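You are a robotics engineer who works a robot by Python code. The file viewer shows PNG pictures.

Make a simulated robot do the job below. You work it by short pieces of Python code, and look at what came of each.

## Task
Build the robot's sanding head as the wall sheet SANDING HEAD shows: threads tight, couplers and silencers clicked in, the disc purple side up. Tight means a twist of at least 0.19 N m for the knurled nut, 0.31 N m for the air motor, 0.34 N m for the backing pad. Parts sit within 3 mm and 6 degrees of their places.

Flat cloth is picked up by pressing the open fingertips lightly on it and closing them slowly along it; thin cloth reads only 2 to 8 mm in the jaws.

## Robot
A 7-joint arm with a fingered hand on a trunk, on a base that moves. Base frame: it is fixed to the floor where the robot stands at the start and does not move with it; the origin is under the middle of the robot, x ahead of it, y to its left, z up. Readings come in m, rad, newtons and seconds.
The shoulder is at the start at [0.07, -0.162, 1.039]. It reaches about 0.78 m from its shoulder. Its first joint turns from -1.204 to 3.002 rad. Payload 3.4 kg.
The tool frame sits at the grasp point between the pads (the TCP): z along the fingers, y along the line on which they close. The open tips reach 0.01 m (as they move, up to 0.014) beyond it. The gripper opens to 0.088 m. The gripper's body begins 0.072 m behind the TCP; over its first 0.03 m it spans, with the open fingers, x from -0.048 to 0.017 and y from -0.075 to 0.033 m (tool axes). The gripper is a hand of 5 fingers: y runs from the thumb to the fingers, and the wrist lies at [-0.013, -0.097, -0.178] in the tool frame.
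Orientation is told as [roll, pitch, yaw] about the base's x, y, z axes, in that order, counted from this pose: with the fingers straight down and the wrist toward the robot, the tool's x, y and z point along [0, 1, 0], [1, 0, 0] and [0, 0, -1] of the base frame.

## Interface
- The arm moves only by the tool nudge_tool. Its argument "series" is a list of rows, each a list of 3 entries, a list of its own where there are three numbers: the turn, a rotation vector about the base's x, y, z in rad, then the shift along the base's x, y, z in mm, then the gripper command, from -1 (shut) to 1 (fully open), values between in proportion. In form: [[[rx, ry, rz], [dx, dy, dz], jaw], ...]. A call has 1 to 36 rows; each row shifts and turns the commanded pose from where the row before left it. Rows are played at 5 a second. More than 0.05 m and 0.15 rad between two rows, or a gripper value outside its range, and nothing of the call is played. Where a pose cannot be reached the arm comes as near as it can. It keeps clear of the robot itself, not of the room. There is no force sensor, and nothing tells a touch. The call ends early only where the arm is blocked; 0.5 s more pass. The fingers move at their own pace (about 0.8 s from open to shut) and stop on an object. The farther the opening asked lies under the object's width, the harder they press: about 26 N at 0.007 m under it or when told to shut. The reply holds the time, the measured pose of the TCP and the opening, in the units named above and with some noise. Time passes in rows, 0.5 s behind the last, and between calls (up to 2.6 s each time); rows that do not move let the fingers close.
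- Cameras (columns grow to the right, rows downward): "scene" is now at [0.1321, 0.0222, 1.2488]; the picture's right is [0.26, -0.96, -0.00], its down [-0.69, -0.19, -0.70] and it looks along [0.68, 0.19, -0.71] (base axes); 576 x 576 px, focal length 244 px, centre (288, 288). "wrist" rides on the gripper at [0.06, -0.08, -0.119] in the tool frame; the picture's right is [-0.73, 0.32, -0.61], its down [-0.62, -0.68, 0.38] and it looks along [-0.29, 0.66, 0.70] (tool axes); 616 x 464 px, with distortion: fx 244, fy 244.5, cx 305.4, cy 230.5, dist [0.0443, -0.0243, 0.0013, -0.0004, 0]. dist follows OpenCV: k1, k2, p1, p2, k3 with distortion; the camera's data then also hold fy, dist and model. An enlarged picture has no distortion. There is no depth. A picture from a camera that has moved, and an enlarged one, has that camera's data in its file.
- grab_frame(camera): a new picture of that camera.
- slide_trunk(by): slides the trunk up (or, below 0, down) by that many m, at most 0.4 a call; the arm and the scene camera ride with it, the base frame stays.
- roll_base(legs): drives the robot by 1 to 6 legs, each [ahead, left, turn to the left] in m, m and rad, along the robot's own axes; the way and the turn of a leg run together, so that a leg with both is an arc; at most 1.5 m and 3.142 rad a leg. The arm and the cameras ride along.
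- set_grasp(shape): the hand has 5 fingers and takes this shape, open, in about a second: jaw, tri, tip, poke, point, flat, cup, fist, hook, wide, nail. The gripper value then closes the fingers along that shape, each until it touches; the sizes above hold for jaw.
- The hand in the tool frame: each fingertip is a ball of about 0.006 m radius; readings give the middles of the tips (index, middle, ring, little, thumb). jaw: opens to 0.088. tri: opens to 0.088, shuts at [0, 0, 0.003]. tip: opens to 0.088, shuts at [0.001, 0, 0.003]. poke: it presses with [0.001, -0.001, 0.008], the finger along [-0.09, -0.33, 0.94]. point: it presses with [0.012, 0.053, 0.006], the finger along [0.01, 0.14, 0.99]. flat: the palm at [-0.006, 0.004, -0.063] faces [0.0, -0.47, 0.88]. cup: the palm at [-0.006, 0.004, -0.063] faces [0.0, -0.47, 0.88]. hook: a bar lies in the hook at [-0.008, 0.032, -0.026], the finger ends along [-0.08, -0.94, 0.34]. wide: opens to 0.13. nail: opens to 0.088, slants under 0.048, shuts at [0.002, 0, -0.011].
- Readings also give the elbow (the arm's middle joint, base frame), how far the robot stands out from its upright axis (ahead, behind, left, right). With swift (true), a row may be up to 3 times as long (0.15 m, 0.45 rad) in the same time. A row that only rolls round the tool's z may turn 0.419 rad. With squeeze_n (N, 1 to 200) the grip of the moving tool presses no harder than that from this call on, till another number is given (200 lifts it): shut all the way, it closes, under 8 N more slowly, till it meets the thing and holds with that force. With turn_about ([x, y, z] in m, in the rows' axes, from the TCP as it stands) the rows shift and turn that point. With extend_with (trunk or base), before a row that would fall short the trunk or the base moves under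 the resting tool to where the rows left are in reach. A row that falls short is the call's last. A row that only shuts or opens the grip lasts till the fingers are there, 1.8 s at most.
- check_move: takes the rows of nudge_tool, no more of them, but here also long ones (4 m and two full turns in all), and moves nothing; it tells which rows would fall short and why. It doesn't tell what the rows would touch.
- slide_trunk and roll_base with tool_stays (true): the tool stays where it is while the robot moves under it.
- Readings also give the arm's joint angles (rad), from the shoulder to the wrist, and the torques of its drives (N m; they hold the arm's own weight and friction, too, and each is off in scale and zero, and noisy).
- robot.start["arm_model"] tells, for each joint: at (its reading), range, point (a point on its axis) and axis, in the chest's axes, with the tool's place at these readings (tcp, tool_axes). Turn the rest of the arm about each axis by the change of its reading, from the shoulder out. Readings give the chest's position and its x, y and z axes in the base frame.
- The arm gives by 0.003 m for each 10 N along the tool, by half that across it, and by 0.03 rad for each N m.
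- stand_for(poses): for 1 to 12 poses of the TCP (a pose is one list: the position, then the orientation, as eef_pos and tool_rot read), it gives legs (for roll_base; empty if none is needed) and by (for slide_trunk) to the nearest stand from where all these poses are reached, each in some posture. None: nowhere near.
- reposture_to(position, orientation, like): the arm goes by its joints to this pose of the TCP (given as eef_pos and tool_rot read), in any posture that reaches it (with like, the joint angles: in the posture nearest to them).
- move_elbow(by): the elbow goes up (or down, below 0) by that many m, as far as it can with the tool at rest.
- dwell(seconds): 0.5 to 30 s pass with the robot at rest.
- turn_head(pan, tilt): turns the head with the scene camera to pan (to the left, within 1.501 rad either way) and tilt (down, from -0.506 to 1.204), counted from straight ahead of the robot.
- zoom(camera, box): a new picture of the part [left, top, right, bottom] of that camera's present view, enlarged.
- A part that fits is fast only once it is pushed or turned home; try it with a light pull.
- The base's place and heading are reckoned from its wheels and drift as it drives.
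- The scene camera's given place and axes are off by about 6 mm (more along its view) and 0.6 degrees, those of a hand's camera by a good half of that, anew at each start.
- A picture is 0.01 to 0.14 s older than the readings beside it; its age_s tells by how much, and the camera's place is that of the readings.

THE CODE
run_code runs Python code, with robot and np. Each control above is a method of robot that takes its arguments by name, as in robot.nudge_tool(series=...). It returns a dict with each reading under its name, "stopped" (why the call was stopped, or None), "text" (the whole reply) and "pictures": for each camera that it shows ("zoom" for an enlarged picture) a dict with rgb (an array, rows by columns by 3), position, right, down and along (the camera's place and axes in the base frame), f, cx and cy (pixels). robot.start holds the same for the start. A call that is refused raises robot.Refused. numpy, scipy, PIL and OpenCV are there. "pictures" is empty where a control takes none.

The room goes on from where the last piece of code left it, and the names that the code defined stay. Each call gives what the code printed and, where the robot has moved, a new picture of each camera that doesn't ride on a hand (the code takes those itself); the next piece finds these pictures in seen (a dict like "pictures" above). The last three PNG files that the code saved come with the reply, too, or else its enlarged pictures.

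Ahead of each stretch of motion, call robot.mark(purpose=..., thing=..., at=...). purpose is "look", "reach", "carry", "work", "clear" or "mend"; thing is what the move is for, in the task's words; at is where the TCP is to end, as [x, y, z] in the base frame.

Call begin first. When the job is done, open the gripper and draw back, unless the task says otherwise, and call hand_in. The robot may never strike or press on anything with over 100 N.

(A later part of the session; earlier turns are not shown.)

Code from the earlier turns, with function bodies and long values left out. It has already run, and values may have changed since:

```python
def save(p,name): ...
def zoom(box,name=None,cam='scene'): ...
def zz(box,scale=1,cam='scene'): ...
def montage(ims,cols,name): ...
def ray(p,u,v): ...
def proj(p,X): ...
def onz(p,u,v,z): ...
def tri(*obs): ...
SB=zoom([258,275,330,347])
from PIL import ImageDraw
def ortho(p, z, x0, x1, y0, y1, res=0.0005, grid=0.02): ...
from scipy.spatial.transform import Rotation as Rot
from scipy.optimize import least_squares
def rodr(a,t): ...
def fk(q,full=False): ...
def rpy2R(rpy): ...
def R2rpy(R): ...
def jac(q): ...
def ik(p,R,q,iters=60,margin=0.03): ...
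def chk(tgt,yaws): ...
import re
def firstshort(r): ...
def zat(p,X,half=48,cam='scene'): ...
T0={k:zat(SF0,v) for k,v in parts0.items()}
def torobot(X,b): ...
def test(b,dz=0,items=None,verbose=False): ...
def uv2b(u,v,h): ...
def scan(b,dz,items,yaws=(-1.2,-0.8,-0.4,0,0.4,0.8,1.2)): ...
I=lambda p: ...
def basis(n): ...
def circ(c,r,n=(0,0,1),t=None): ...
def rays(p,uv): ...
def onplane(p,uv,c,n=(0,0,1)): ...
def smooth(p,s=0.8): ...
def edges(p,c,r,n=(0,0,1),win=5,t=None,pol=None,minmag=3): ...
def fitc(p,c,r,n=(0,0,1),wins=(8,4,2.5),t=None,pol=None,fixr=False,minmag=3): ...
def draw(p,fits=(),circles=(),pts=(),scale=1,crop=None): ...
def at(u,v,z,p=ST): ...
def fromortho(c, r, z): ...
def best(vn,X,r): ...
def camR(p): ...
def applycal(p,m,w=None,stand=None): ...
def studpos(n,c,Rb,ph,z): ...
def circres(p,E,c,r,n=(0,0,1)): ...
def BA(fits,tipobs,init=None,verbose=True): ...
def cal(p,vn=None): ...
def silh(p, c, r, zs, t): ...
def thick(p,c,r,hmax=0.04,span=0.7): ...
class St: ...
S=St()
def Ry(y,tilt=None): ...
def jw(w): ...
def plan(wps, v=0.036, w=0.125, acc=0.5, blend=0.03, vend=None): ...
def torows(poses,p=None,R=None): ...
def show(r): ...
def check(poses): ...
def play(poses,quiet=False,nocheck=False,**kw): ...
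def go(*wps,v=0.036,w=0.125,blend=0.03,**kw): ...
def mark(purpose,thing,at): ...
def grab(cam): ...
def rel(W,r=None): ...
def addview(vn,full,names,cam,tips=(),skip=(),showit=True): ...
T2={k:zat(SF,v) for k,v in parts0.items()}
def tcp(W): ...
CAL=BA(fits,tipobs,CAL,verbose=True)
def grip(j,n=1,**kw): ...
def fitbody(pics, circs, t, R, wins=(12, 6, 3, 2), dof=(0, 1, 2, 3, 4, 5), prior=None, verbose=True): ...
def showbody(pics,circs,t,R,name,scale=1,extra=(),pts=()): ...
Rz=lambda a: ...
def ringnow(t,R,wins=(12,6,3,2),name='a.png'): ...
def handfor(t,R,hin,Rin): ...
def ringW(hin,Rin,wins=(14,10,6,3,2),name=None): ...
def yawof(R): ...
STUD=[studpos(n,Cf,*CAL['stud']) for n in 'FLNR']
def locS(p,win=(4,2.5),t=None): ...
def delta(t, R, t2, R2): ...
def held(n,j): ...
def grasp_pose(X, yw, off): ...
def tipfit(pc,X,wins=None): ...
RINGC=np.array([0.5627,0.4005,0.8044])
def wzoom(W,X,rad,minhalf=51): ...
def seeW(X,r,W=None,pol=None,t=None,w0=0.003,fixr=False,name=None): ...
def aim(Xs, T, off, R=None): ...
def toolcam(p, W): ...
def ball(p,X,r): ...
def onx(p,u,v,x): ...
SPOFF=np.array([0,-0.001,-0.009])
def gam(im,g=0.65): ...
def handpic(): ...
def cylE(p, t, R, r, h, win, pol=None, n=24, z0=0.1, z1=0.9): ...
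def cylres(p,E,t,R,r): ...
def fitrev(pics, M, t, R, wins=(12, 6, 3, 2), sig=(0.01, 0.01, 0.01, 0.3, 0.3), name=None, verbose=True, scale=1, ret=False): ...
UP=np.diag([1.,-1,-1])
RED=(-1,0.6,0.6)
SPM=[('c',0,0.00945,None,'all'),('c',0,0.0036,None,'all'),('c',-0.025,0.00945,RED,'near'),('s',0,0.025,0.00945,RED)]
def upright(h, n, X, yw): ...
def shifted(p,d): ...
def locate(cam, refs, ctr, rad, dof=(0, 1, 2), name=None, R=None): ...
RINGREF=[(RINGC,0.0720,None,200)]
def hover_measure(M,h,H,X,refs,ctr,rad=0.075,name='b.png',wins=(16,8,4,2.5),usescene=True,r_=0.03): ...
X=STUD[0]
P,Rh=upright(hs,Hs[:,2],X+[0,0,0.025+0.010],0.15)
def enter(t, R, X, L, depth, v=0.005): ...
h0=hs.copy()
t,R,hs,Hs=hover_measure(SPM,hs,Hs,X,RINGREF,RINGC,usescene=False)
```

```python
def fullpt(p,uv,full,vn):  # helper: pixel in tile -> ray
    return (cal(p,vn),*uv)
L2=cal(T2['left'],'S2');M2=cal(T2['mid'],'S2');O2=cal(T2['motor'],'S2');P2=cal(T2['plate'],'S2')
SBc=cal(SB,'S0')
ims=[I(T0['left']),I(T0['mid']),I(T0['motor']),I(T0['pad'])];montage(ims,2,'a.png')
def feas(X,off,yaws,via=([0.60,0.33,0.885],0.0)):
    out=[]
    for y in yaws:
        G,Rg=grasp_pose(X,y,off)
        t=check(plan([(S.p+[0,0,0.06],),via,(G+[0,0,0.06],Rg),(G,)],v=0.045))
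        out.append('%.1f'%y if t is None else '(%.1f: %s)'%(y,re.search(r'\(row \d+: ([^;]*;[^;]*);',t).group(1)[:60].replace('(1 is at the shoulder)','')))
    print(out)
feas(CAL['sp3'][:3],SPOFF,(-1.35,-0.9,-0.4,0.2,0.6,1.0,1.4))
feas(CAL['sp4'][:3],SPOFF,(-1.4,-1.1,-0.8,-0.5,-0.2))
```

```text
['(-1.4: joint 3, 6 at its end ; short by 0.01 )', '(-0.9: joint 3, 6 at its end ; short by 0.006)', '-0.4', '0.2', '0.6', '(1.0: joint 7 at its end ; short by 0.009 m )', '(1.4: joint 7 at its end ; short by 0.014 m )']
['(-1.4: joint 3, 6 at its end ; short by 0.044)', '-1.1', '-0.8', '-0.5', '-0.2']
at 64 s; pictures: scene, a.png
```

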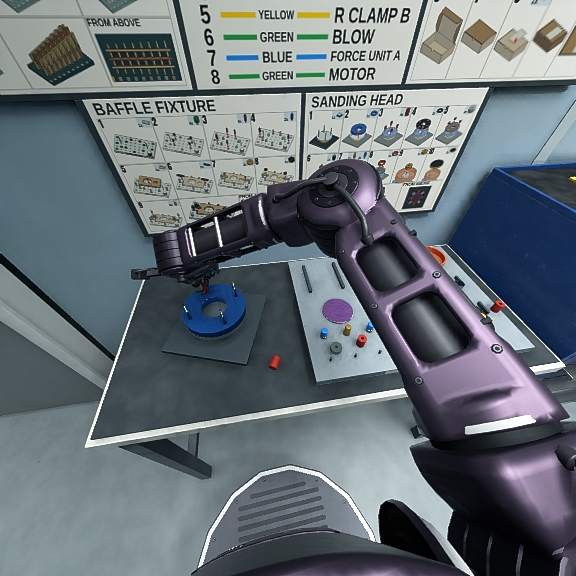

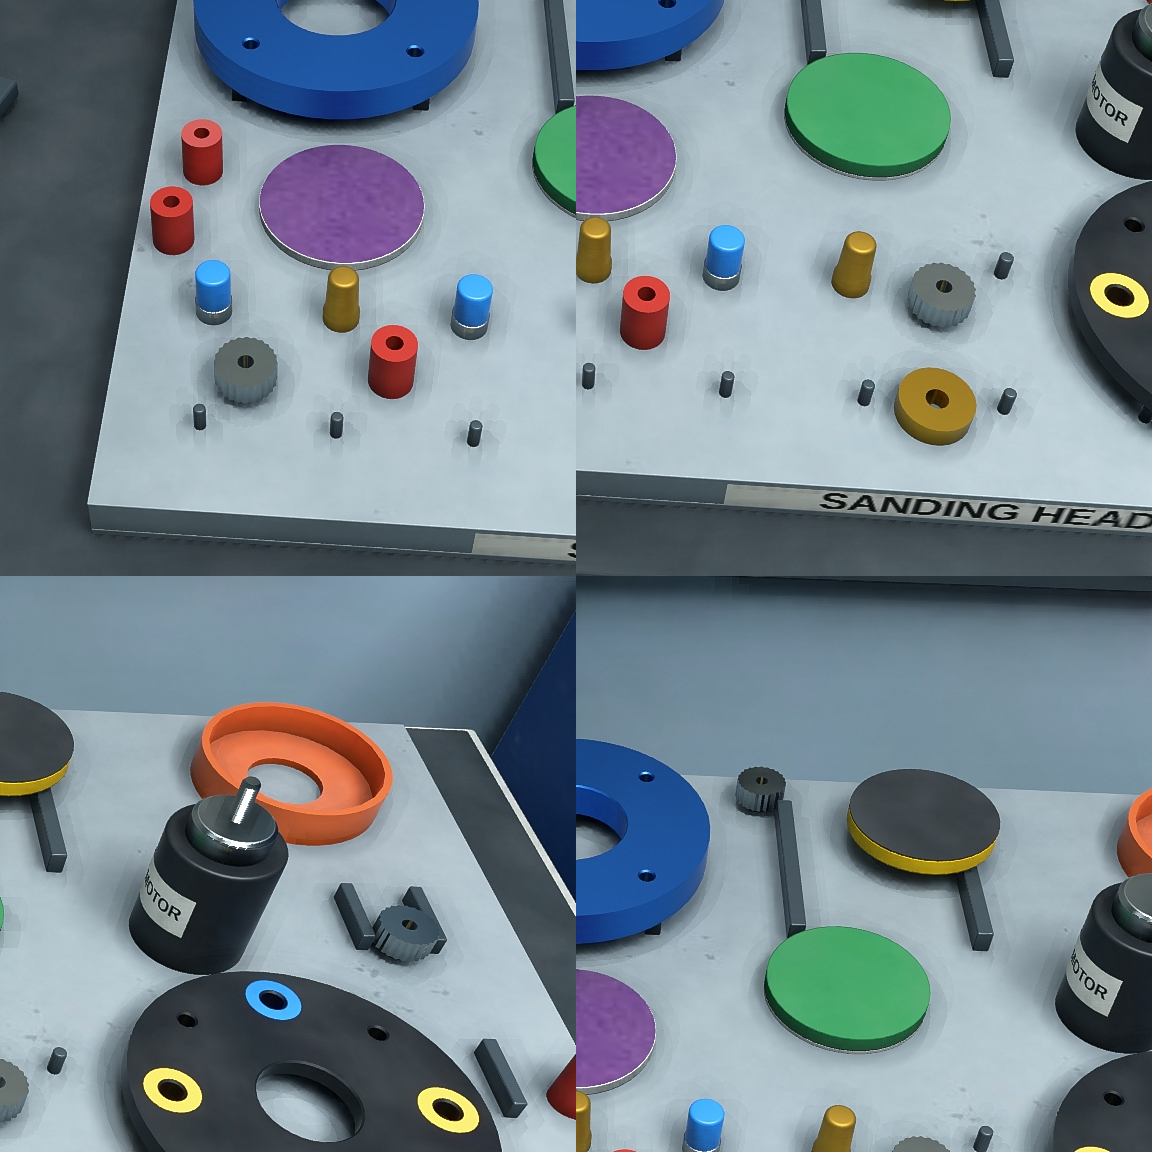

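```python
L0=cal(T0['left'],'S0');M0=cal(T0['mid'],'S0');O0=cal(T0['motor'],'S0');D0=cal(T0['pad'],'S0');D2=cal(T2['pad'],'S2')
PART={}
for n,a,b in [('c1',(L0,213,272),(L2,230,298)),('s1',(L0,343,276),(L2,373,276)),('c2',(L0,474,286),(L2,512,260)),('s2',(M0,860-576,241),(M2,874-576,250)),
  ('n1',(L0,245,361),(L2,302,398)),('n2',(M0,943-576,286),(M2,964-576,281)),('n3',(D0,762-576,780-576),(D2,772-616,789-576)),('n4',(O0,409,925-576),(O2,417,911-576)),
  ('spindle',(O0,252,782-576),(O2,296,802-576)),('collar',(O0,236,820-576),(O2,275,840-576)),('guardhole',(O0,283,783-576),(O2,224,768-576)),
  ('pin1',(L0,199,408),(L2,270,465)),('pin2',(L0,337,416),(L2,421,442)),('pin3',(L0,476,425),(L2,568,420)),('pin4',(M0,868-576,384),(M2,935-576,410)),('pin5',(M0,1009-576,393),(M2,1076-576,389)),('pin6',(M0,1006-576,258),(M2,1003-576,232)),
  ('railA0',(O0,345,885-576),(O2,336,876-576)),('railA1',(O0,366,933-576),(O2,376,925-576)),('railB0',(O0,414,888-576),(O2,397,868-576)),('railC0',(O0,485,1041-576),(O2,532,1022-576))]:
    X,e=tri(a,b);PART[n]=X;print(n.ljust(9),X,round(e[0]*1000,1))
```

```text
c1        [0.5237 0.1457 0.7825] 0.1
s1        [0.5341 0.0919 0.785 ] 0.1
c2        [0.5442 0.038  0.7841] 0.1
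s2        [ 0.5549 -0.0159  0.7861] 0.1
n1        [0.4872 0.1213 0.7753] 0.1
n2        [ 0.5498 -0.0524  0.7749] 0.0
n3        [0.7909 0.0487 0.7757] 0.0
n4        [ 0.6932 -0.2277  0.7749] 0.0
spindle   [ 0.6771 -0.1344  0.851 ] 0.1
collar    [ 0.6757 -0.1342  0.8311] 0.1
guardhole [ 0.8018 -0.184   0.7634] 1.0
pin1      [0.4637 0.1338 0.7696] 0.0
pin2      [0.4745 0.0796 0.77  ] 0.0
pin3      [0.4854 0.0256 0.7698] 0.2
pin4      [ 0.4961 -0.0281  0.77  ] 0.0
pin5      [ 0.5064 -0.0817  0.7706] 0.2
pin6      [ 0.5782 -0.0782  0.7688] 0.3
railA0    [ 0.7187 -0.204   0.7707] 0.1
railA1    [ 0.6897 -0.2113  0.7686] 0.1
railB0    [ 0.7271 -0.236   0.7691] 0.0
railC0    [ 0.6356 -0.2547  0.7674] 0.3
at 64 s; pictures: none, as the robot has not moved
```

```python
SPOFF=np.array([0,-0.001,-0.009])
def fetch_spacer(X,yw,name,prev,vias,wopen=0.035):
    global hs,Hs
    G,Rg=grasp_pose(X,yw,SPOFF)
    mark('clear',prev,[S.p[0],S.p[1],0.877])
    play(held(1,jw(wopen)),nocheck=True,quiet=True)
    mark('reach',name,G)
    go(([S.p[0],S.p[1],0.879],),*vias,(G+[0,0,0.04],Rg),v=0.036,blend=0.022)
    Xs,T=seeW(X,0.0095)
    G=aim(Xs,T,SPOFF)
    r=play(plan([(G,)],v=0.018)+[(G,S.R,-1)],squeeze_n=5);print(r['fingertips'])
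    hs,Hs=fitrev([handpic()],SPM,SPOFF+[0,0,0.001],UP,wins=(25,12,6,3,2),name='a.png')
fetch_spacer(CAL['sp3'][:3],0.08,'red spacer 3','red spacer 2',[([0.575,0.30,0.878],0.1)])
```

```text
Traceback (most recent call last):
  File "code56", line 14, in <module>
    fetch_spacer(CAL['sp3'][:3],0.08,'red spacer 3','red spacer 2',[([0.575,0.30,0.878],0.1)])
    ~~~~~~~~~~~~^^^^^^^^^^^^^^^^^^^^^^^^^^^^^^^^^^^^^^^^^^^^^^^^^^^^^^^^^^^^^^^^^^^^^^^^^^^^^^
  File "code56", line 9, in fetch_spacer
    go(([S.p[0],S.p[1],0.879],),*vias,(G+[0,0,0.04],Rg),v=0.036,blend=0.022)
    ~~^^^^^^^^^^^^^^^^^^^^^^^^^^^^^^^^^^^^^^^^^^^^^^^^^^^^^^^^^^^^^^^^^^^^^^
  File "code20", line 73, in go
    def go(*wps,v=0.036,w=0.125,blend=0.03,**kw): return play(plan(wps,v=v,w=w,blend=blend),**kw)
                                                         ~~~~^^^^^^^^^^^^^^^^^^^^^^^^^^^^^^^^^^^^
  File "code20", line 66, in play
    if t: raise RuntimeError('would fall short: '+str(t))
          ^^^^^^^^^^^^^^^^^^^^^^^^^^^^^^^^^^^^^^^^^^^^^^^
RuntimeError: would fall short: row 14 (row 14: joint 4 at its end (1 is at the shoulder); short by 0.017 m and 0.0 rad; the last pose is in reach with the trunk moved by 0.05 m; with extend_with the robot looks for a place from which the rows are in reach)
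at 65 s; pictures: scene
```

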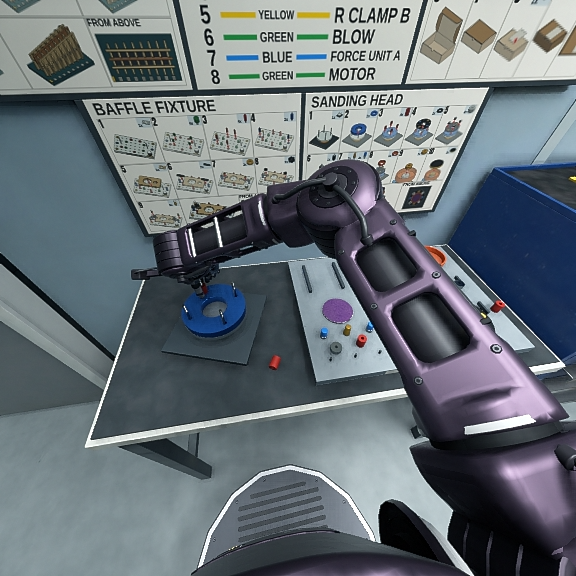

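```python
mark('clear','red spacer 2',S.p+[0,0,0.06])
def trunk(by,**kw):
    r=robot.slide_trunk(by=by,**kw);S.last=r
    if not kw.get('tool_stays'):S.p=S.p+[0,0,by]
    show(r);return r
trunk(0.06)
def reach_spacer(X,yw,name,vias,wopen=0.035):
    global hs,Hs
    G,Rg=grasp_pose(X,yw,SPOFF)
    mark('reach',name,G)
    go(*vias,(G+[0,0,0.04],Rg,jw(wopen)),v=0.036,blend=0.022)
    Xs,T=seeW(X,0.0095)
    G=aim(Xs,T,SPOFF)
    r=play(plan([(G,)],v=0.018)+[(G,S.R,-1)],squeeze_n=5);print(r['fingertips'])
    hs,Hs=fitrev([handpic()],SPM,SPOFF+[0,0,0.001],UP,wins=(25,12,6,3,2),name='a.png')
reach_spacer(CAL['sp3'][:3],0.08,'red spacer 3',[([0.575,0.30,0.878],0.1)])
```

```text
t 66.6 pos [0.6075 0.436  0.8814] rot [0.035, -0.008, 0.15] w 0.0344 | err mm [ 1.  -1.  -0.4] mrad [ 7.  1. -0.] stopped None
   q [1.819, -0.024, -2.07, 1.403, -1.944, 1.086, -1.422] tq [10.47, 1.74, 5.46, -1.45, -0.42, 0.18, -0.04] chest z 1.0973
t 70.7 pos [0.5063 0.0629 0.8147] rot [0.005, 0.004, 0.079] w 0.0344 | err mm [-0.6 -1.3 -0.1] mrad [ 5.  4. -1.] stopped None
   q [1.691, 1.285, -2.21, 2.459, -2.66, 1.185, -1.492] tq [4.38, -2.01, 4.92, 1.59, -0.47, -0.02, 0.01] chest z 1.0969
  seen off mm [-0.2  0.1  0. ] r 0.00941 n 88 rms 0.22
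t 73.4 pos [0.5066 0.0644 0.7755] rot [0.005, 0.004, 0.079] w 0.0103 | err mm [-0.1 -1.6  0.2] mrad [ 5.  4. -1.] stopped None
   q [1.473, 1.239, -2.135, 2.382, -2.805, 1.157, -1.428] tq [4.75, 0.2, 4.7, 2.55, -0.48, 0.09, 0.0] chest z 1.0984
[[0.0083, 0.01, 0.0038], [-0.0069, 0.0108, 0.0046], [-0.0201, -0.0068, -0.0479], [-0.0303, -0.0069, -0.0535], [-0.0008, -0.0139, 0.0023]]
  fit t [-0.0011 -0.0016 -0.0086] tilt deg [-0.39  0.36] rms 0.4 n 162 / 164
at 73 s; pictures: scene, a.png
```

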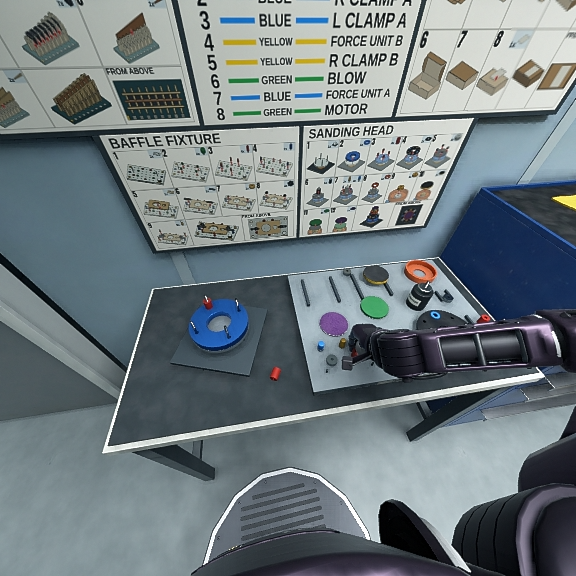

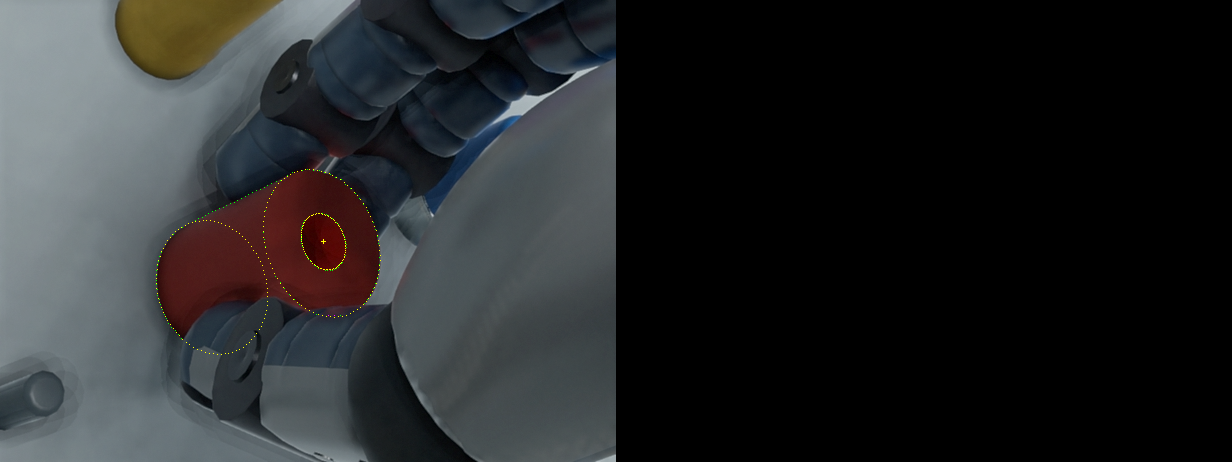

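```python
def carry_spacer(X,yw,name,vias):
    global hs,Hs,t,R
    P,Rh=upright(hs,Hs[:,2],X+[0,0,0.025+0.010],yw)
    mark('carry',name,[P[0],P[1],0.8215])
    up=S.p+[0,0,0.016];first=[(S.p+[0,0,0.003],S.R,S.j),(S.p+[0,0,0.009],S.R,S.j),(up,S.R,S.j)]
    sp=S.p;S.p=up;rest=plan([(up+[0,0,0.03],)]+vias+[(P+[0,-0.03,0.008],Rh),(P,)],v=0.026,w=0.08,blend=0.02,acc=0.6);S.p=sp
    play(first+rest)
    t,R,hs,Hs=hover_measure(SPM,hs,Hs,X,RINGREF,RINGC,wins=(25,16,8,4,2.5))
    print('bottom - tip mm',np.round((t-0.025*R[:,2]-X)*1000,2),hs)
X=STUD[1];carry_spacer(X,0.25,'red spacer 3',[([0.535,0.28,0.888],0.18)])
```

```text
t 78.8 pos [0.5306 0.4467 0.8772] rot [-0.005, -0.007, 0.248] w 0.01 | err mm [ 2.  -0.3 -0.9] mrad [ 2. -0. -2.] stopped None
   q [1.77, -0.035, -1.955, 1.642, -2.077, 1.272, -1.309] tq [9.81, 1.6, 5.79, -0.8, -0.5, 0.13, -0.02] chest z 1.1006
  cam shifts mm: wrist [ 0.6 -0.3  0.4] scene [-0.  -0.1 -0. ]  true-cmd [ 1.6 -0.5 -0.7]
  fit t [0.5294 0.4453 0.8862] tilt deg [-0.69  2.03] rms 0.41 n 168 / 170
  fit t [0.5296 0.4452 0.886 ] tilt deg [-0.66  1.98] rms 0.49 n 296 / 301
bottom - tip mm [ 2.63 -1.17  9.38] [-0.0011 -0.0008 -0.0087]
at 79 s; pictures: scene, b.png
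```

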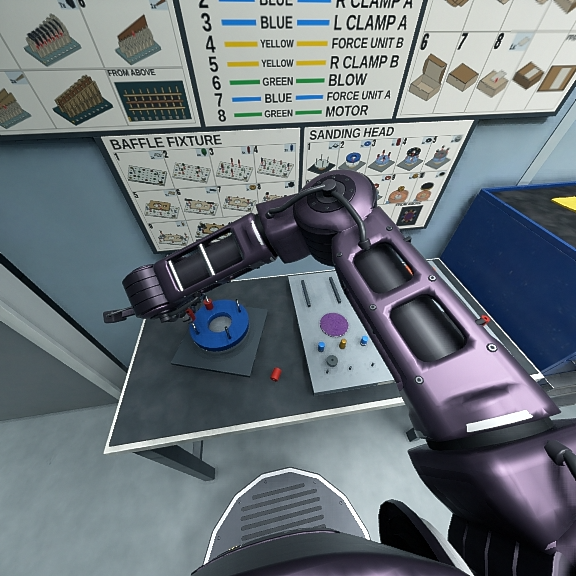

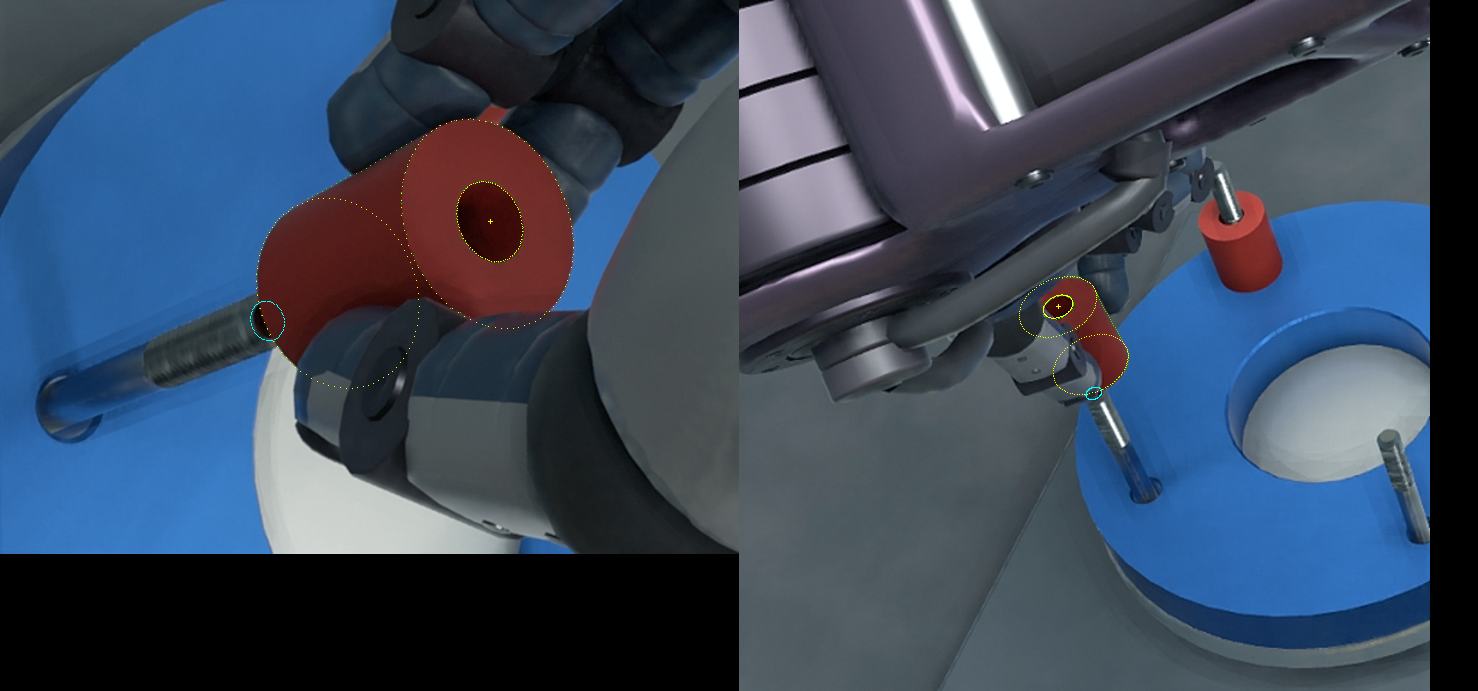

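```python
def seat_spacer(X):
    global hs,Hs,t,R
    enter(t,R,X,0.025,0.005)
    h0=hs.copy();t,R,hs,Hs=hover_measure(SPM,hs,Hs,X,RINGREF,RINGC)
    d=t-0.025*R[:,2]-X;print('bottom - tip mm',np.round(d*1000,2),'moved in hand',np.round((hs-h0)*1000,1))
    if d[2]>-0.003 or np.linalg.norm(hs-h0)>0.002: print('NOT ON');return False
    go((S.p+[-0.7*d[0],-0.7*d[1],-(t[2]-0.025-0.8044)+0.0004],),v=0.011)
    h0=hs.copy();t,R,hs,Hs=hover_measure(SPM,hs,Hs,X,RINGREF,RINGC,usescene=False)
    print('bottom',t-0.025*R[:,2],'moved in hand',np.round((hs-h0)*1000,1));return True
seat_spacer(X)
feas(CAL['sp4'][:3],SPOFF,(-1.3,-1.0,-0.8,-0.5,-0.2),via=([0.56,0.25,0.90],-0.1))
```

```text
t 80.5 pos [0.5267 0.4469 0.864 ] rot [0.031, -0.005, 0.248] w 0.0106 | err mm [ 0.6 -0.6  0.2] mrad [ 2. -1. -2.] stopped None
   q [1.738, -0.023, -1.967, 1.658, -2.119, 1.246, -1.269] tq [9.22, 0.38, 5.8, -0.93, -0.52, 0.13, 0.0] chest z 1.1006
  cam shifts mm: wrist [ 1.7 -0.9 -0.1] scene [-0.1 -0.2 -0. ]  true-cmd [ 1.3 -0.8  0.3]
  fit t [0.527  0.4456 0.873 ] tilt deg [1.19 1.23] rms 0.39 n 176 / 177
  fit t [0.5271 0.4455 0.8728] tilt deg [1.2  1.18] rms 0.45 n 291 / 296
bottom - tip mm [-0.62 -0.53 -3.83] moved in hand [ 0.2  0.3 -0.1]
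t 82.2 pos [0.5259 0.4463 0.822 ] rot [0.031, -0.005, 0.248] w 0.0097 | err mm [-0.7 -1.6  1.2] mrad [ 2. -1. -2.] stopped None
   q [1.611, -0.024, -1.976, 1.616, -2.239, 1.253, -1.262] tq [9.49, -0.02, 5.57, 0.02, -0.46, 0.14, 0.0] chest z 1.1005
  cam shifts mm: wrist [0.1 0.8 0.5] scene [ 0.  -0.1 -0. ]  true-cmd [ 0.6 -1.4  0.7]
  fit t [0.5264 0.4454 0.8301] tilt deg [0.05 0.59] rms 0.4 n 156 / 169
  fit t [0.5264 0.4454 0.8301] tilt deg [0.05 0.59] rms 0.39 n 156 / 169
bottom [0.5264 0.4452 0.8051] moved in hand [ 0.2 -0.4  0.1]
['-1.3', '-1.0', '-0.8', '-0.5', '-0.2']
at 82 s; pictures: scene, b.png
```

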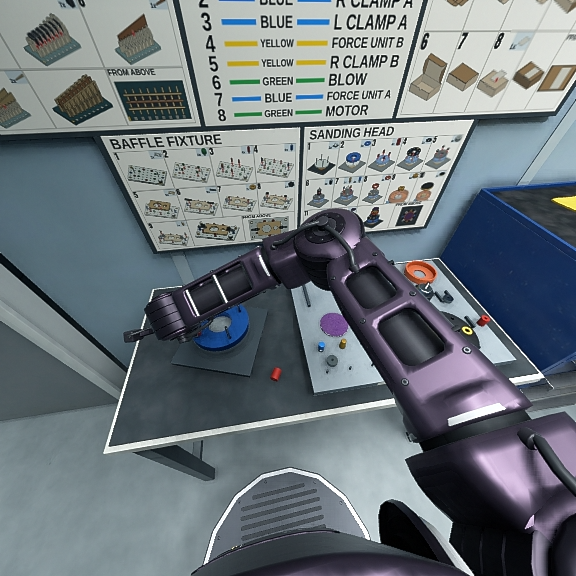

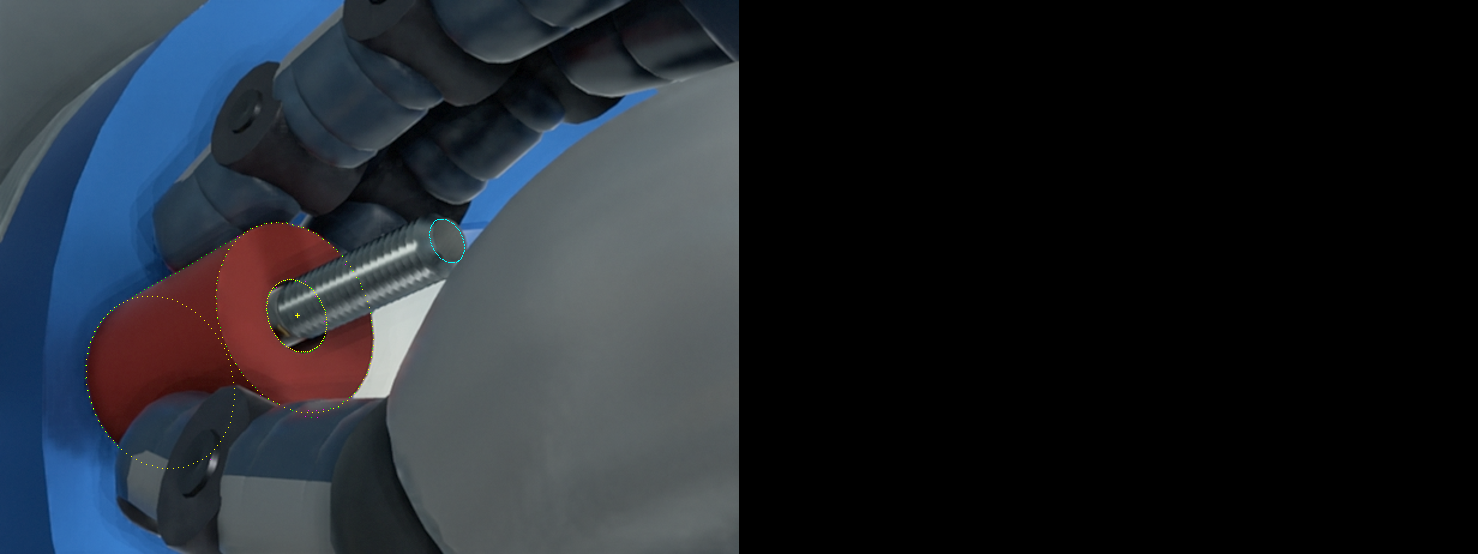

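```python
def release(prev,w,zup):
    mark('clear',prev,[S.p[0],S.p[1],zup]);play(held(1,jw(w)),nocheck=True,quiet=True)
release('red spacer 3',0.035,0.879)
reach_spacer(CAL['sp4'][:3],-0.45,'red spacer 4',[([S.p[0],S.p[1],0.882],),([0.56,0.28,0.885],0.1),([0.585,-0.17,0.87],-0.4)])
```

```text
t 90.1 pos [ 0.6185 -0.2893  0.8147] rot [-0.001, -0.002, -0.449] w 0.0345 | err mm [ 0.1  0.1 -0.1] mrad [-2. -1.  1.] stopped None
   q [1.766, 1.583, -2.149, 1.382, -1.97, 0.656, -2.372] tq [4.04, -4.35, 6.37, 0.05, -0.33, -0.25, 0.05] chest z 1.0995
  seen off mm [-0.6  1.3  0. ] r 0.00945 n 86 rms 0.24
t 92.7 pos [ 0.6185 -0.2878  0.7753] rot [0.0, -0.002, -0.449] w 0.0128 | err mm [ 0.7 -0.5 -0.8] mrad [-1. -2.  1.] stopped None
   q [1.656, 1.515, -2.215, 1.326, -1.998, 0.506, -2.25] tq [3.81, -2.11, 5.53, -1.0, -0.34, -0.28, 0.03] chest z 1.0995
[[0.0066, 0.013, 0.0028], [-0.0082, 0.0123, 0.0026], [-0.0206, -0.006, -0.0476], [-0.03, -0.0073, -0.0545], [0.0001, -0.0121, 0.0034]]
  fit t [-0.0011  0.0007 -0.0087] tilt deg [-0.55  0.59] rms 0.36 n 172 / 173
at 93 s; pictures: scene, a.png
```

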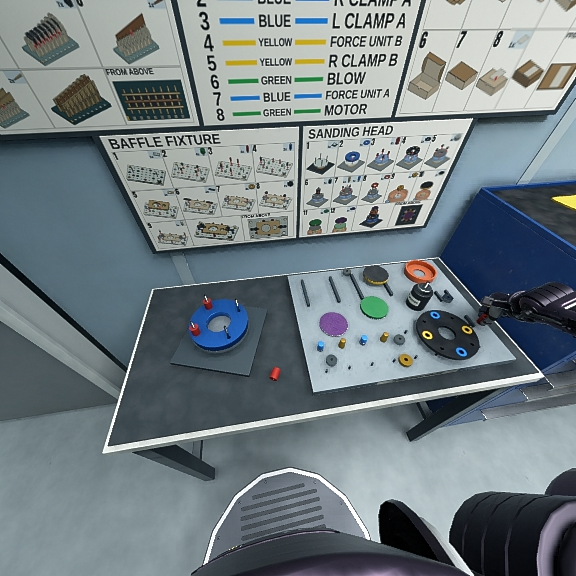

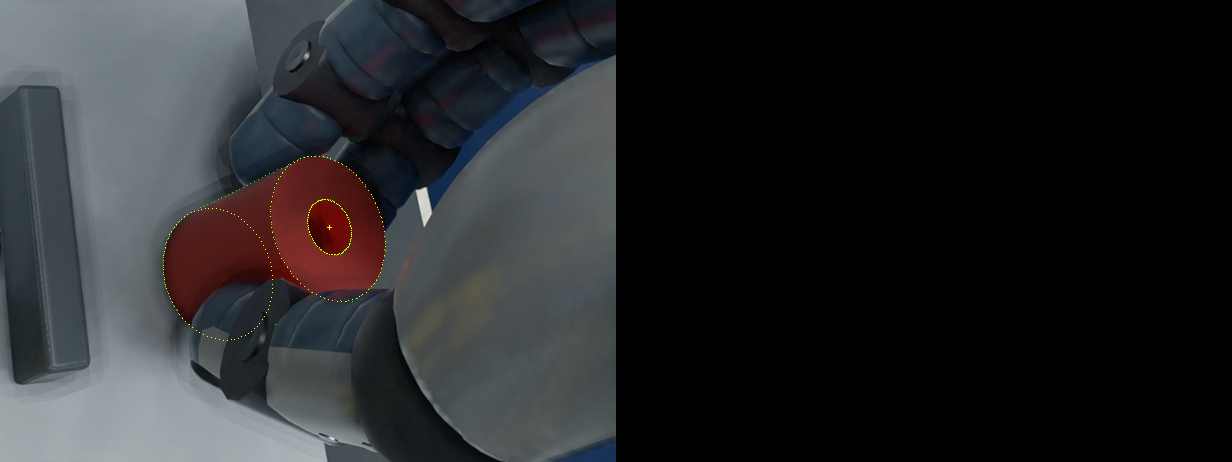

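```python
X=STUD[3];carry_spacer(X,0.1,'red spacer 4',[([0.585,-0.17,0.85],-0.4),([0.59,0.24,0.885],0.05)])
d=t-0.025*R[:,2]-X
if np.hypot(*d[:2])<0.005 and R[2,2]>0.995: seat_spacer(X)
```

```text
t 100.3 pos [0.5978 0.3545 0.8771] rot [-0.011, -0.007, 0.093] w 0.0102 | err mm [ 1.3 -2.8 -0.8] mrad [-2.  3. -7.] stopped None
   q [1.845, 0.194, -2.073, 1.716, -2.056, 1.196, -1.302] tq [9.43, 0.14, 5.17, -1.67, -0.52, 0.06, -0.03] chest z 1.0974
  cam shifts mm: wrist [ 0.6 -2.1  0.5] scene [-0.  -0.2 -0. ]  true-cmd [ 1.  -2.9 -0.1]
  fit t [0.5977 0.3539 0.8861] tilt deg [-0.28  0.86] rms 0.37 n 166 / 168
  fit t [0.5978 0.3538 0.886 ] tilt deg [-0.25  0.79] rms 0.42 n 287 / 290
bottom - tip mm [ 0.72 -2.86  9.38] [-0.0007  0.0003 -0.0082]
t 101.8 pos [0.596  0.3568 0.8629] rot [0.002, -0.007, 0.096] w 0.0105 | err mm [ 0.2 -3.1 -0.7] mrad [-3. -0. -4.] stopped None
   q [1.813, 0.187, -2.082, 1.709, -2.091, 1.18, -1.274] tq [9.86, 1.13, 5.55, -0.98, -0.56, 0.21, 0.06] chest z 1.0974
  cam shifts mm: wrist [1.6 0.1 0.4] scene [-0.1 -0.2 -0. ]  true-cmd [ 1.5 -2.1  0. ]
  fit t [0.5976 0.3569 0.872 ] tilt deg [0.47 0.09] rms 0.33 n 170 / 173
  fit t [0.5976 0.3569 0.872 ] tilt deg [0.48 0.06] rms 0.46 n 281 / 290
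bottom - tip mm [ 0.27  0.57 -4.6 ] moved in hand [-0.3 -0.  -0.2]
t 103.4 pos [0.5963 0.3574 0.8214] rot [0.002, -0.007, 0.095] w 0.0106 | err mm [ 0.7 -2.1  0. ] mrad [-3. -0. -5.] stopped None
   q [1.724, 0.164, -2.124, 1.663, -2.18, 1.15, -1.227] tq [9.77, -0.12, 5.04, -1.04, -0.58, 0.16, 0.04] chest z 1.0974
  cam shifts mm: wrist [1.8 0.2 0.8] scene [-0.  -0.2 -0. ]  true-cmd [ 1.9 -1.9  0.9]
  fit t [0.5979 0.3567 0.8307] tilt deg [0.26 0.25] rms 0.48 n 143 / 158
  fit t [0.5979 0.3567 0.8307] tilt deg [0.26 0.25] rms 0.48 n 143 / 156
bottom [0.5977 0.3566 0.8057] moved in hand [-0.  -0.   0.1]
at 103 s; pictures: scene, b.png
```

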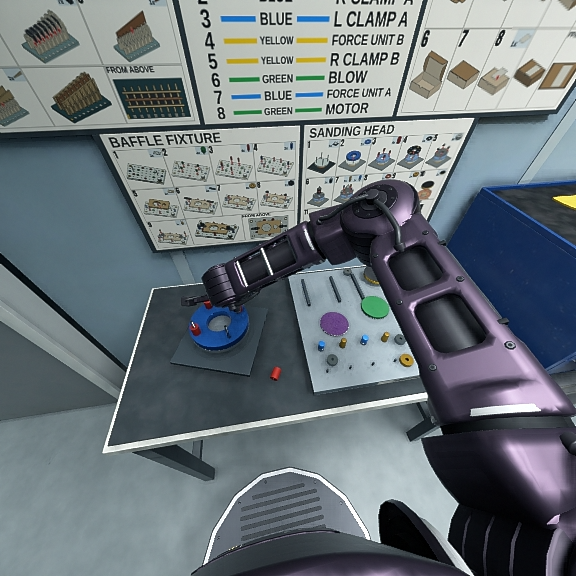

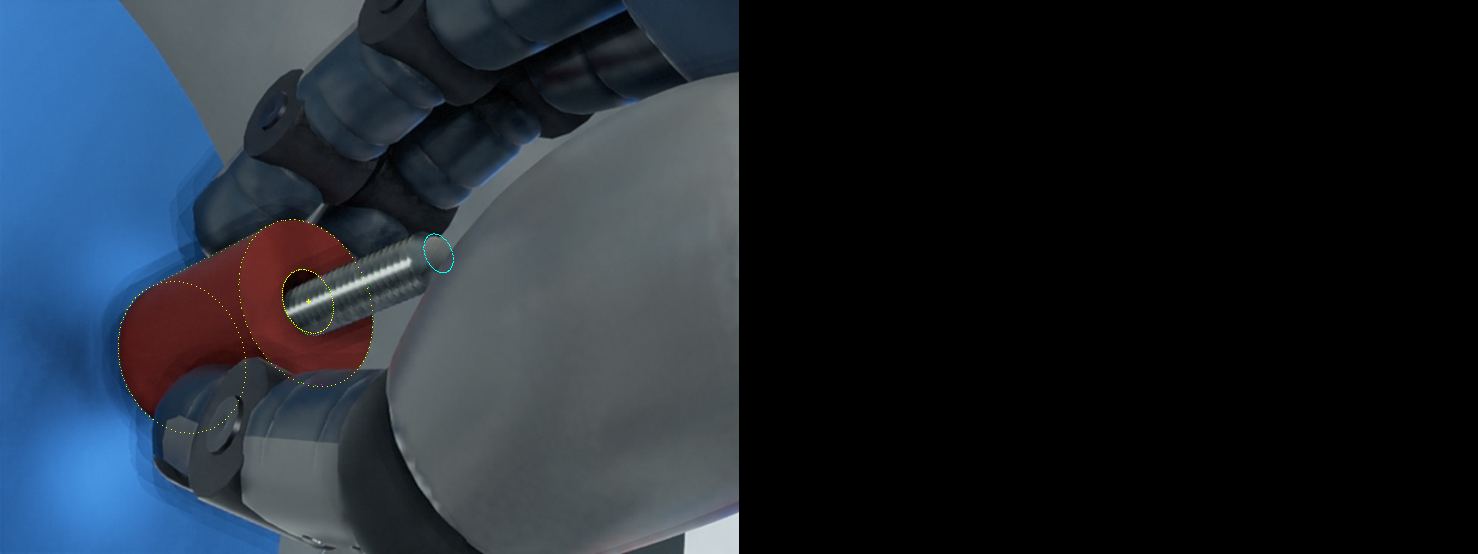

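```python
SF=grab('scene');pS=cal(zat(SF,[0.458,0.253,0.745],24))
a=np.array([np.cos(-0.275),np.sin(-0.275),0])
def frame(n):
    x,y,z=basis(n) if abs(n[0])<0.9 else (np.array([0,0,1.]),np.cross(n,[0,0,1.]),n);return np.stack([x,y,z],1)
def basis(n):
    n=np.array(n,float);n/=np.linalg.norm(n);e=np.array([1.,0,0]) if abs(n[0])<0.8 else np.array([0,0,1.]);a=e-n*(n@e);a/=np.linalg.norm(a);return a,np.cross(n,a),n
def frame(n): return np.stack(basis(n),1)
LY=[('c',0,0.00945,None,'all'),('c',0,0.0036,None,'all'),('c',-0.025,0.00945,RED,'near'),('s',0,0.025,0.00945,RED)]
pS0=cal(zoom([250,338,298,386]))
def fitlying(pics,c,a,name=None,wins=(10,6,3,2),z=None):
    x=np.r_[c,np.arctan2(a[1],a[0])]
    for w in wins:
        obs=[]
        for p in pics:
            a=np.array([np.cos(x[3]),np.sin(x[3]),0]);s=1 if (p['position']-x[:3])@a>0 else -1;n=s*a;t=x[:3]+0.0125*n;R=frame(n)
            a_,b_,_=basis(n);v=p['position']-t;az=np.arctan2(v@b_,v@a_)
            obs+=[(p,'c',s*0.0125,0.00945,edges(p,t,0.00945,n,w)),(p,'c',s*0.0125,0.0036,edges(p,t,0.0036,n,min(w,3))),(p,'c',-s*0.0125,0.00945,edges(p,t-0.025*n,0.00945,n,w,az+np.linspace(-1.4,1.4,40),RED)),(p,'s',0,0.00945,cylE(p,t,R,0.00945,0.025,w,RED))]
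        def f(x):
            a=np.array([np.cos(x[3]),np.sin(x[3]),0]);return np.concatenate([circres(p,E,x[:3]+o*a,r,a) if k=='c' else cylres(p,E,x[:3],frame(a),r) for p,k,o,r,E in obs if len(E)]+[[(x[2]-(z or c[2]))/(0.0001 if z else 0.01)]])
        s_=least_squares(f,x,loss='cauchy',f_scale=max(0.7,w/5),x_scale=[1e-3]*3+[2e-2]);x=s_.x
    a=np.array([np.cos(x[3]),np.sin(x[3]),0]);print('  lying',x[:3],np.degrees(x[3]),np.sqrt(np.median(s_.fun**2)))
    if name:montage([draw(p,circles=[(x[:3]+o*a,0.00945,a) for o in (-.0125,.0125)]) for p in pics],2,name)
    return x[:3],a
c0=onz(pS,*proj(pS,[0.458,0.253,0.7482])[0],0.746)
cL,aL=fitlying([pS],c0,a,'a.png',wins=(25,14,8,4,2))
def pickR(lean):
    y=np.cross([0,0,1],aL);z=-np.array([0,0,1.])*np.cos(lean)-aL*np.sin(lean);return np.stack([np.cross(y,z),y,z],1)
def tryit(lean,sgn,az):
    Rp=pickR(lean);G=cL-Rp@[0,0,0.003];y=Rp[:,1];Rq=Rz(az)@rodr(y,-sgn*np.pi/2)@Rp
    P=STUD[2]+[0,0,0.0225]-Rq@[0,0,0.003];Rm=Rz(az/2)@rodr(y,-sgn*np.pi/4)@Rp
    a=plan([(S.p+[0,0,0.06],),([0.50,0.27,0.87],0.9),(G+[0,0,0.05],Rp),(G,),(G+[0,0,0.04],),([0.48,0.29,0.87],Rm),(P,Rq),(P-[0,0,0.04],)],v=0.05,w=0.2)
    rows=torows(a[::2]+[a[-1]]);r=robot.check_move(series=rows);k=firstshort(r)
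    print(round(lean,2),sgn,az,'ok' if k is None else (k,len(rows),r['would fall short'].split('(row')[1][:110]))
for az in (-0.4,0,0.5,1.0,1.5): tryit(0.35,1,az)
for az in (-1.5,-1,-0.5,0): tryit(0.0,-1,az)
```

```text
lying [0.459  0.2535 0.7455] -16.643442357552793 0.15972841745673197
0.35 1 -0.4 (10, 12, " 10: the arm would meet the robot's body; short by 0.029 m and 0.279 rad; the last pose is in reach with the t")
0.35 1 0 (10, 12, ' 10: joint 3, 6 at its end (1 is at the shoulder); short by 0.021 m and 0.192 rad; another posture of the arm ')
0.35 1 0.5 (6, 12, ' 6: joint 7 at its end (1 is at the shoulder); short by 0.011 m and 0.017 rad; another posture of the arm reac')
0.35 1 1.0 (6, 13, ' 6: joint 7 at its end (1 is at the shoulder); short by 0.007 m and 0.017 rad; another posture of the arm reac')
0.35 1 1.5 (6, 13, ' 6: joint 7 at its end (1 is at the shoulder); short by 0.004 m and 0.07 rad; another posture of the arm reach')
0.0 -1 -1.5 ok
0.0 -1 -1 ok
0.0 -1 -0.5 ok
0.0 -1 0 (7, 12, ' 7: joint 7 at its end (1 is at the shoulder); short by 0.015 m and 0.14 rad; the last pose is in reach with t')
at 103 s; pictures: scene, a.png
```

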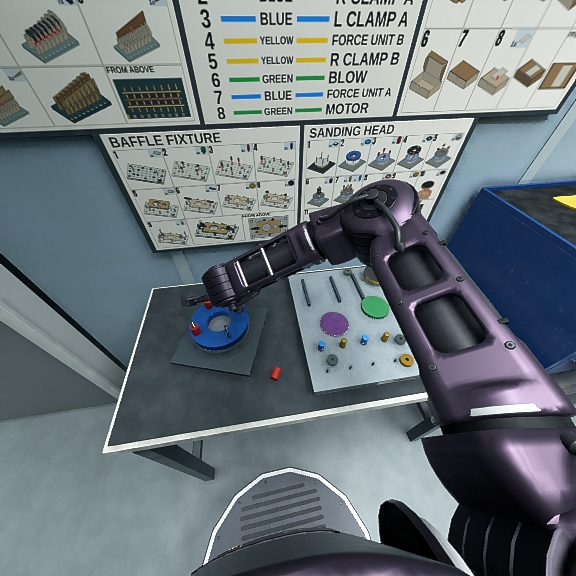

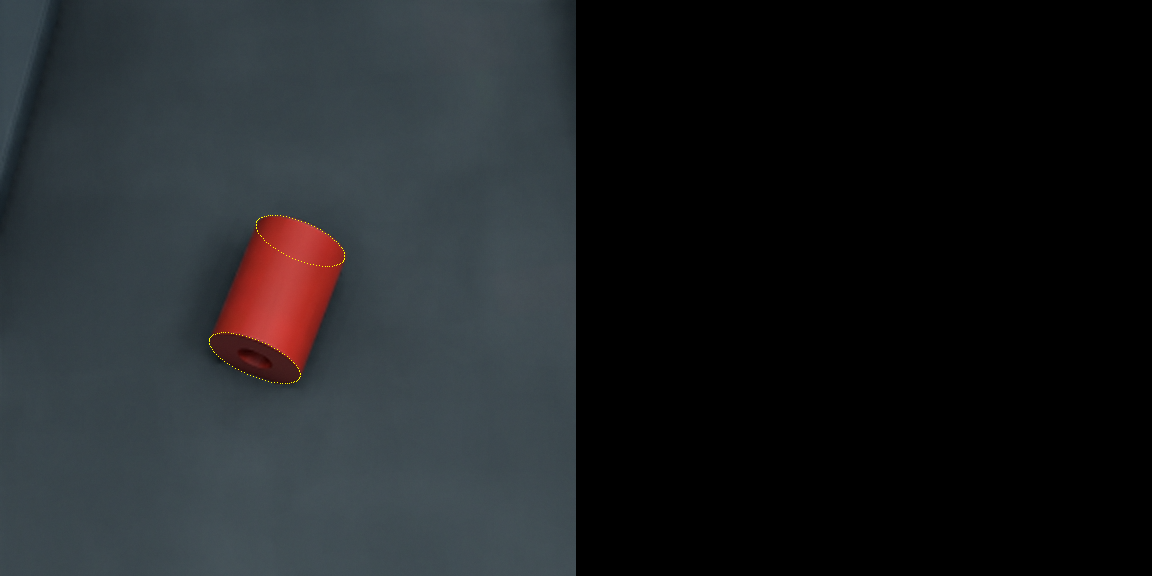

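```python
release('red spacer 4',0.036,0.879)
Rp=pickR(0);LOFF=np.array([0,-0.001,0.002]);G=cL-Rp@LOFF
mark('mend','red spacer 1, fallen on the bench: pick it up',G)
go(([S.p[0],S.p[1],0.882],),([0.53,0.29,0.872],0.75),(G+[0,0,0.04],Rp),v=0.034,blend=0.022)
W=grab('wrist');pW=wzoom(W,cL,0.02);T,Rt=tcp(W)
cS,aS=fitlying([pW],cL,aL,'a.png',wins=(30,16,8,4,2));print(cS-cL,T-S.p)
```

```text
t 108.3 pos [0.4597 0.2514 0.7879] rot [0.0, -0.004, 1.28] w 0.035 | err mm [ 0.4 -3.1  0.4] mrad [ 4. -1. -0.] stopped None
   q [1.567, 0.782, -2.126, 2.231, -2.454, 0.614, -2.309] tq [7.72, 0.28, 4.95, 1.49, -0.23, -0.36, -0.09] chest z 1.0997
  lying [0.4583 0.2537 0.7461] -16.489431327205093 0.16475328270580378
[-0.0007  0.0002  0.0006] [-0.0011 -0.002   0.0004]
at 108 s; pictures: scene, a.png
```

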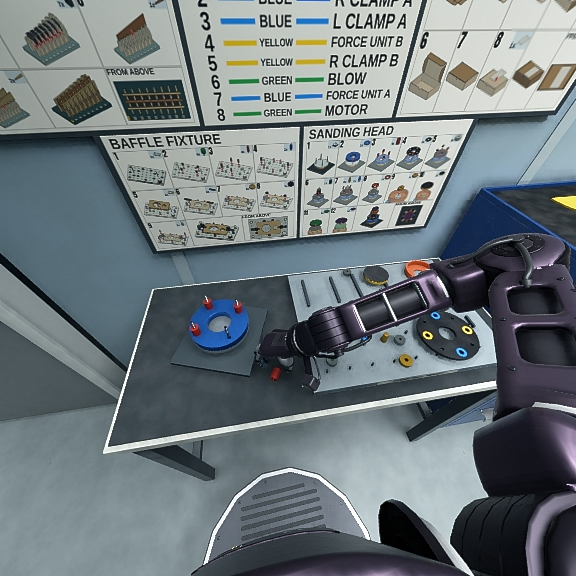

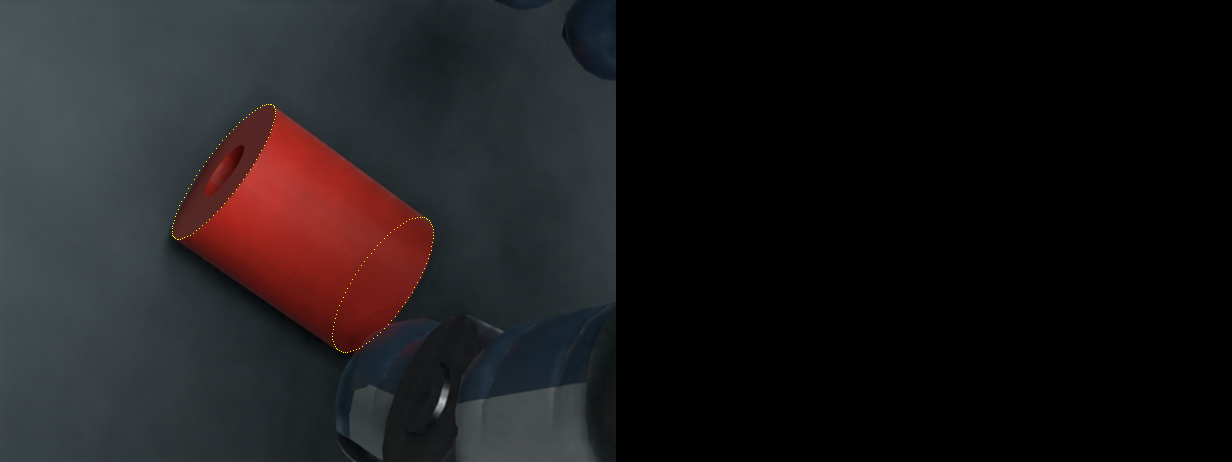

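```python
G=aim(cS,T,LOFF);print(G)
r=play(plan([(G,)],v=0.016)+[(G,S.R,-1)],squeeze_n=5);print(r['fingertips'])
def handpic2():
    W=grab('wrist');return toolcam(cal(zoom([245,225,365,325],cam='wrist')),W)
# the fit turns about two axes square to the part's own
def fitrev(pics,M,t,R,wins=(12,6,3,2),sig=(0.01,0.01,0.01,0.3,0.3),name=None,verbose=True,scale=1,ret=False):
    t=np.array(t,float);R=R.copy();t0=t.copy();n0=R[:,2].copy();a0,b0,_=basis(n0)
    for w in wins:
        obs=[]
        for p in pics:
            for m in M:
                if m[0]=='c':
                    c=t+m[1]*R[:,2];a,b,_=basis(R[:,2]);v=p['position']-c;az=np.arctan2(v@b,v@a);k=p['f']/np.linalg.norm(v)
                    tt={'all':np.linspace(0,2*np.pi,64,endpoint=False),'near':az+np.linspace(-1.4,1.4,40),'far':az+np.pi+np.linspace(-1.4,1.4,40)}[m[4]]
                    ww=w*min(1,k/6000)**0.5
                    E=edges(p,c,m[2],R[:,2],min(max(2,ww),max(2,0.6*m[2]*k)),tt,m[3],2.5)
                else:
                    k=p['f']/np.linalg.norm(p['position']-t);E=cylE(p,t+m[1]*R[:,2],R,m[3],m[2],max(2,w*min(1,k/6000)**0.5),m[4])
                if len(E):obs.append((p,m,E))
        pose=lambda x:(t+x[:3],Rot.from_rotvec(x[3]*a0+x[4]*b0).as_matrix()@R)
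        def parts(x):
            t1,R1=pose(x);return [circres(p,E,t1+m[1]*R1[:,2],m[2],R1[:,2]) if m[0]=='c' else cylres(p,E,t1,R1,m[3]) for p,m,E in obs]
        def f(x):
            t1,R1=pose(x);return np.concatenate(parts(x)+[np.r_[t1-t0,R1[:,2]@a0,R1[:,2]@b0]/sig])
        s=least_squares(f,np.zeros(5),loss='cauchy',f_scale=max(0.7,w/5),x_scale=[1e-3]*3+[2e-2]*2);rs=parts(s.x);t,R=pose(s.x)
    res=np.concatenate(rs);inl=np.abs(res)<1.5
    if verbose:print('  fit t',t,'axis deg',np.round(np.degrees(R[:,2]),2),'rms',round(float(np.sqrt(np.mean(res[inl]**2))),2),'n',inl.sum(),'/',len(res))
    if name or ret:
        ims=[]
        for p in pics:
            fs=[dict(E=E[np.abs(r)<1.5],Eo=E[np.abs(r)>=1.5],uv=proj(p,t)[0]) for (q,m,E),r in zip(obs,rs) if q is p]
            ims.append(gam(draw(p,fs,circles=[(t+m[1]*R[:,2],m[2],R[:,2]) for m in M if m[0]=='c'],scale=scale),0.8))
        if name:montage(ims,min(2,len(ims)),name)
        if ret:return t,R,ims
    return t,R
hs,Hs=fitrev([handpic()],SPM,LOFF+[0.0125,0,0],frame(np.array([1.,0,0])),wins=(25,12,6,3,2),name='a.png')
r=go((S.p+[0,0,0.012],),v=0.005);print(r['fingertips'])
hs,Hs=fitrev([handpic()],SPM,hs,Hs,wins=(25,12,6,3,2),name='b.png')
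```

```text
[0.4596 0.2567 0.7476]
t 111.1 pos [0.4607 0.2539 0.7461] rot [0.001, -0.002, 1.28] w 0.013 | err mm [ 1.1 -2.8 -1.5] mrad [ 2.  0. -0.] stopped None
   q [1.393, 0.773, -2.053, 2.145, -2.529, 0.613, -2.354] tq [6.91, 0.92, 5.35, 2.75, -0.25, -0.32, 0.02] chest z 1.0991
[[0.0069, 0.0124, 0.004], [-0.0068, 0.0129, 0.0028], [-0.0215, -0.0057, -0.0489], [-0.0305, -0.0077, -0.0533], [0.0006, -0.0142, 0.0031]]
  fit t [ 0.0128 -0.0019  0.0018] axis deg [57.19 -3.16  1.46] rms 0.33 n 174 / 175
t 112.4 pos [0.4607 0.2536 0.7588] rot [0.001, -0.002, 1.28] w 0.012 | err mm [ 1.1 -3.1 -0.8] mrad [ 2.  0. -0.] stopped None
   q [1.424, 0.782, -2.051, 2.175, -2.498, 0.628, -2.358] tq [7.61, 0.02, 5.56, 2.37, -0.31, -0.35, 0.0] chest z 1.0991
[[0.0077, 0.0121, 0.0042], [-0.0079, 0.013, 0.0033], [-0.0213, -0.0048, -0.0542], [-0.03, -0.0053, -0.0581], [0.0006, -0.0142, 0.0031]]
  fit t [ 0.0127 -0.0015  0.0017] axis deg [57.22 -2.87 -0.28] rms 0.24 n 175 / 176
at 112 s; pictures: scene, a.png, b.png
```

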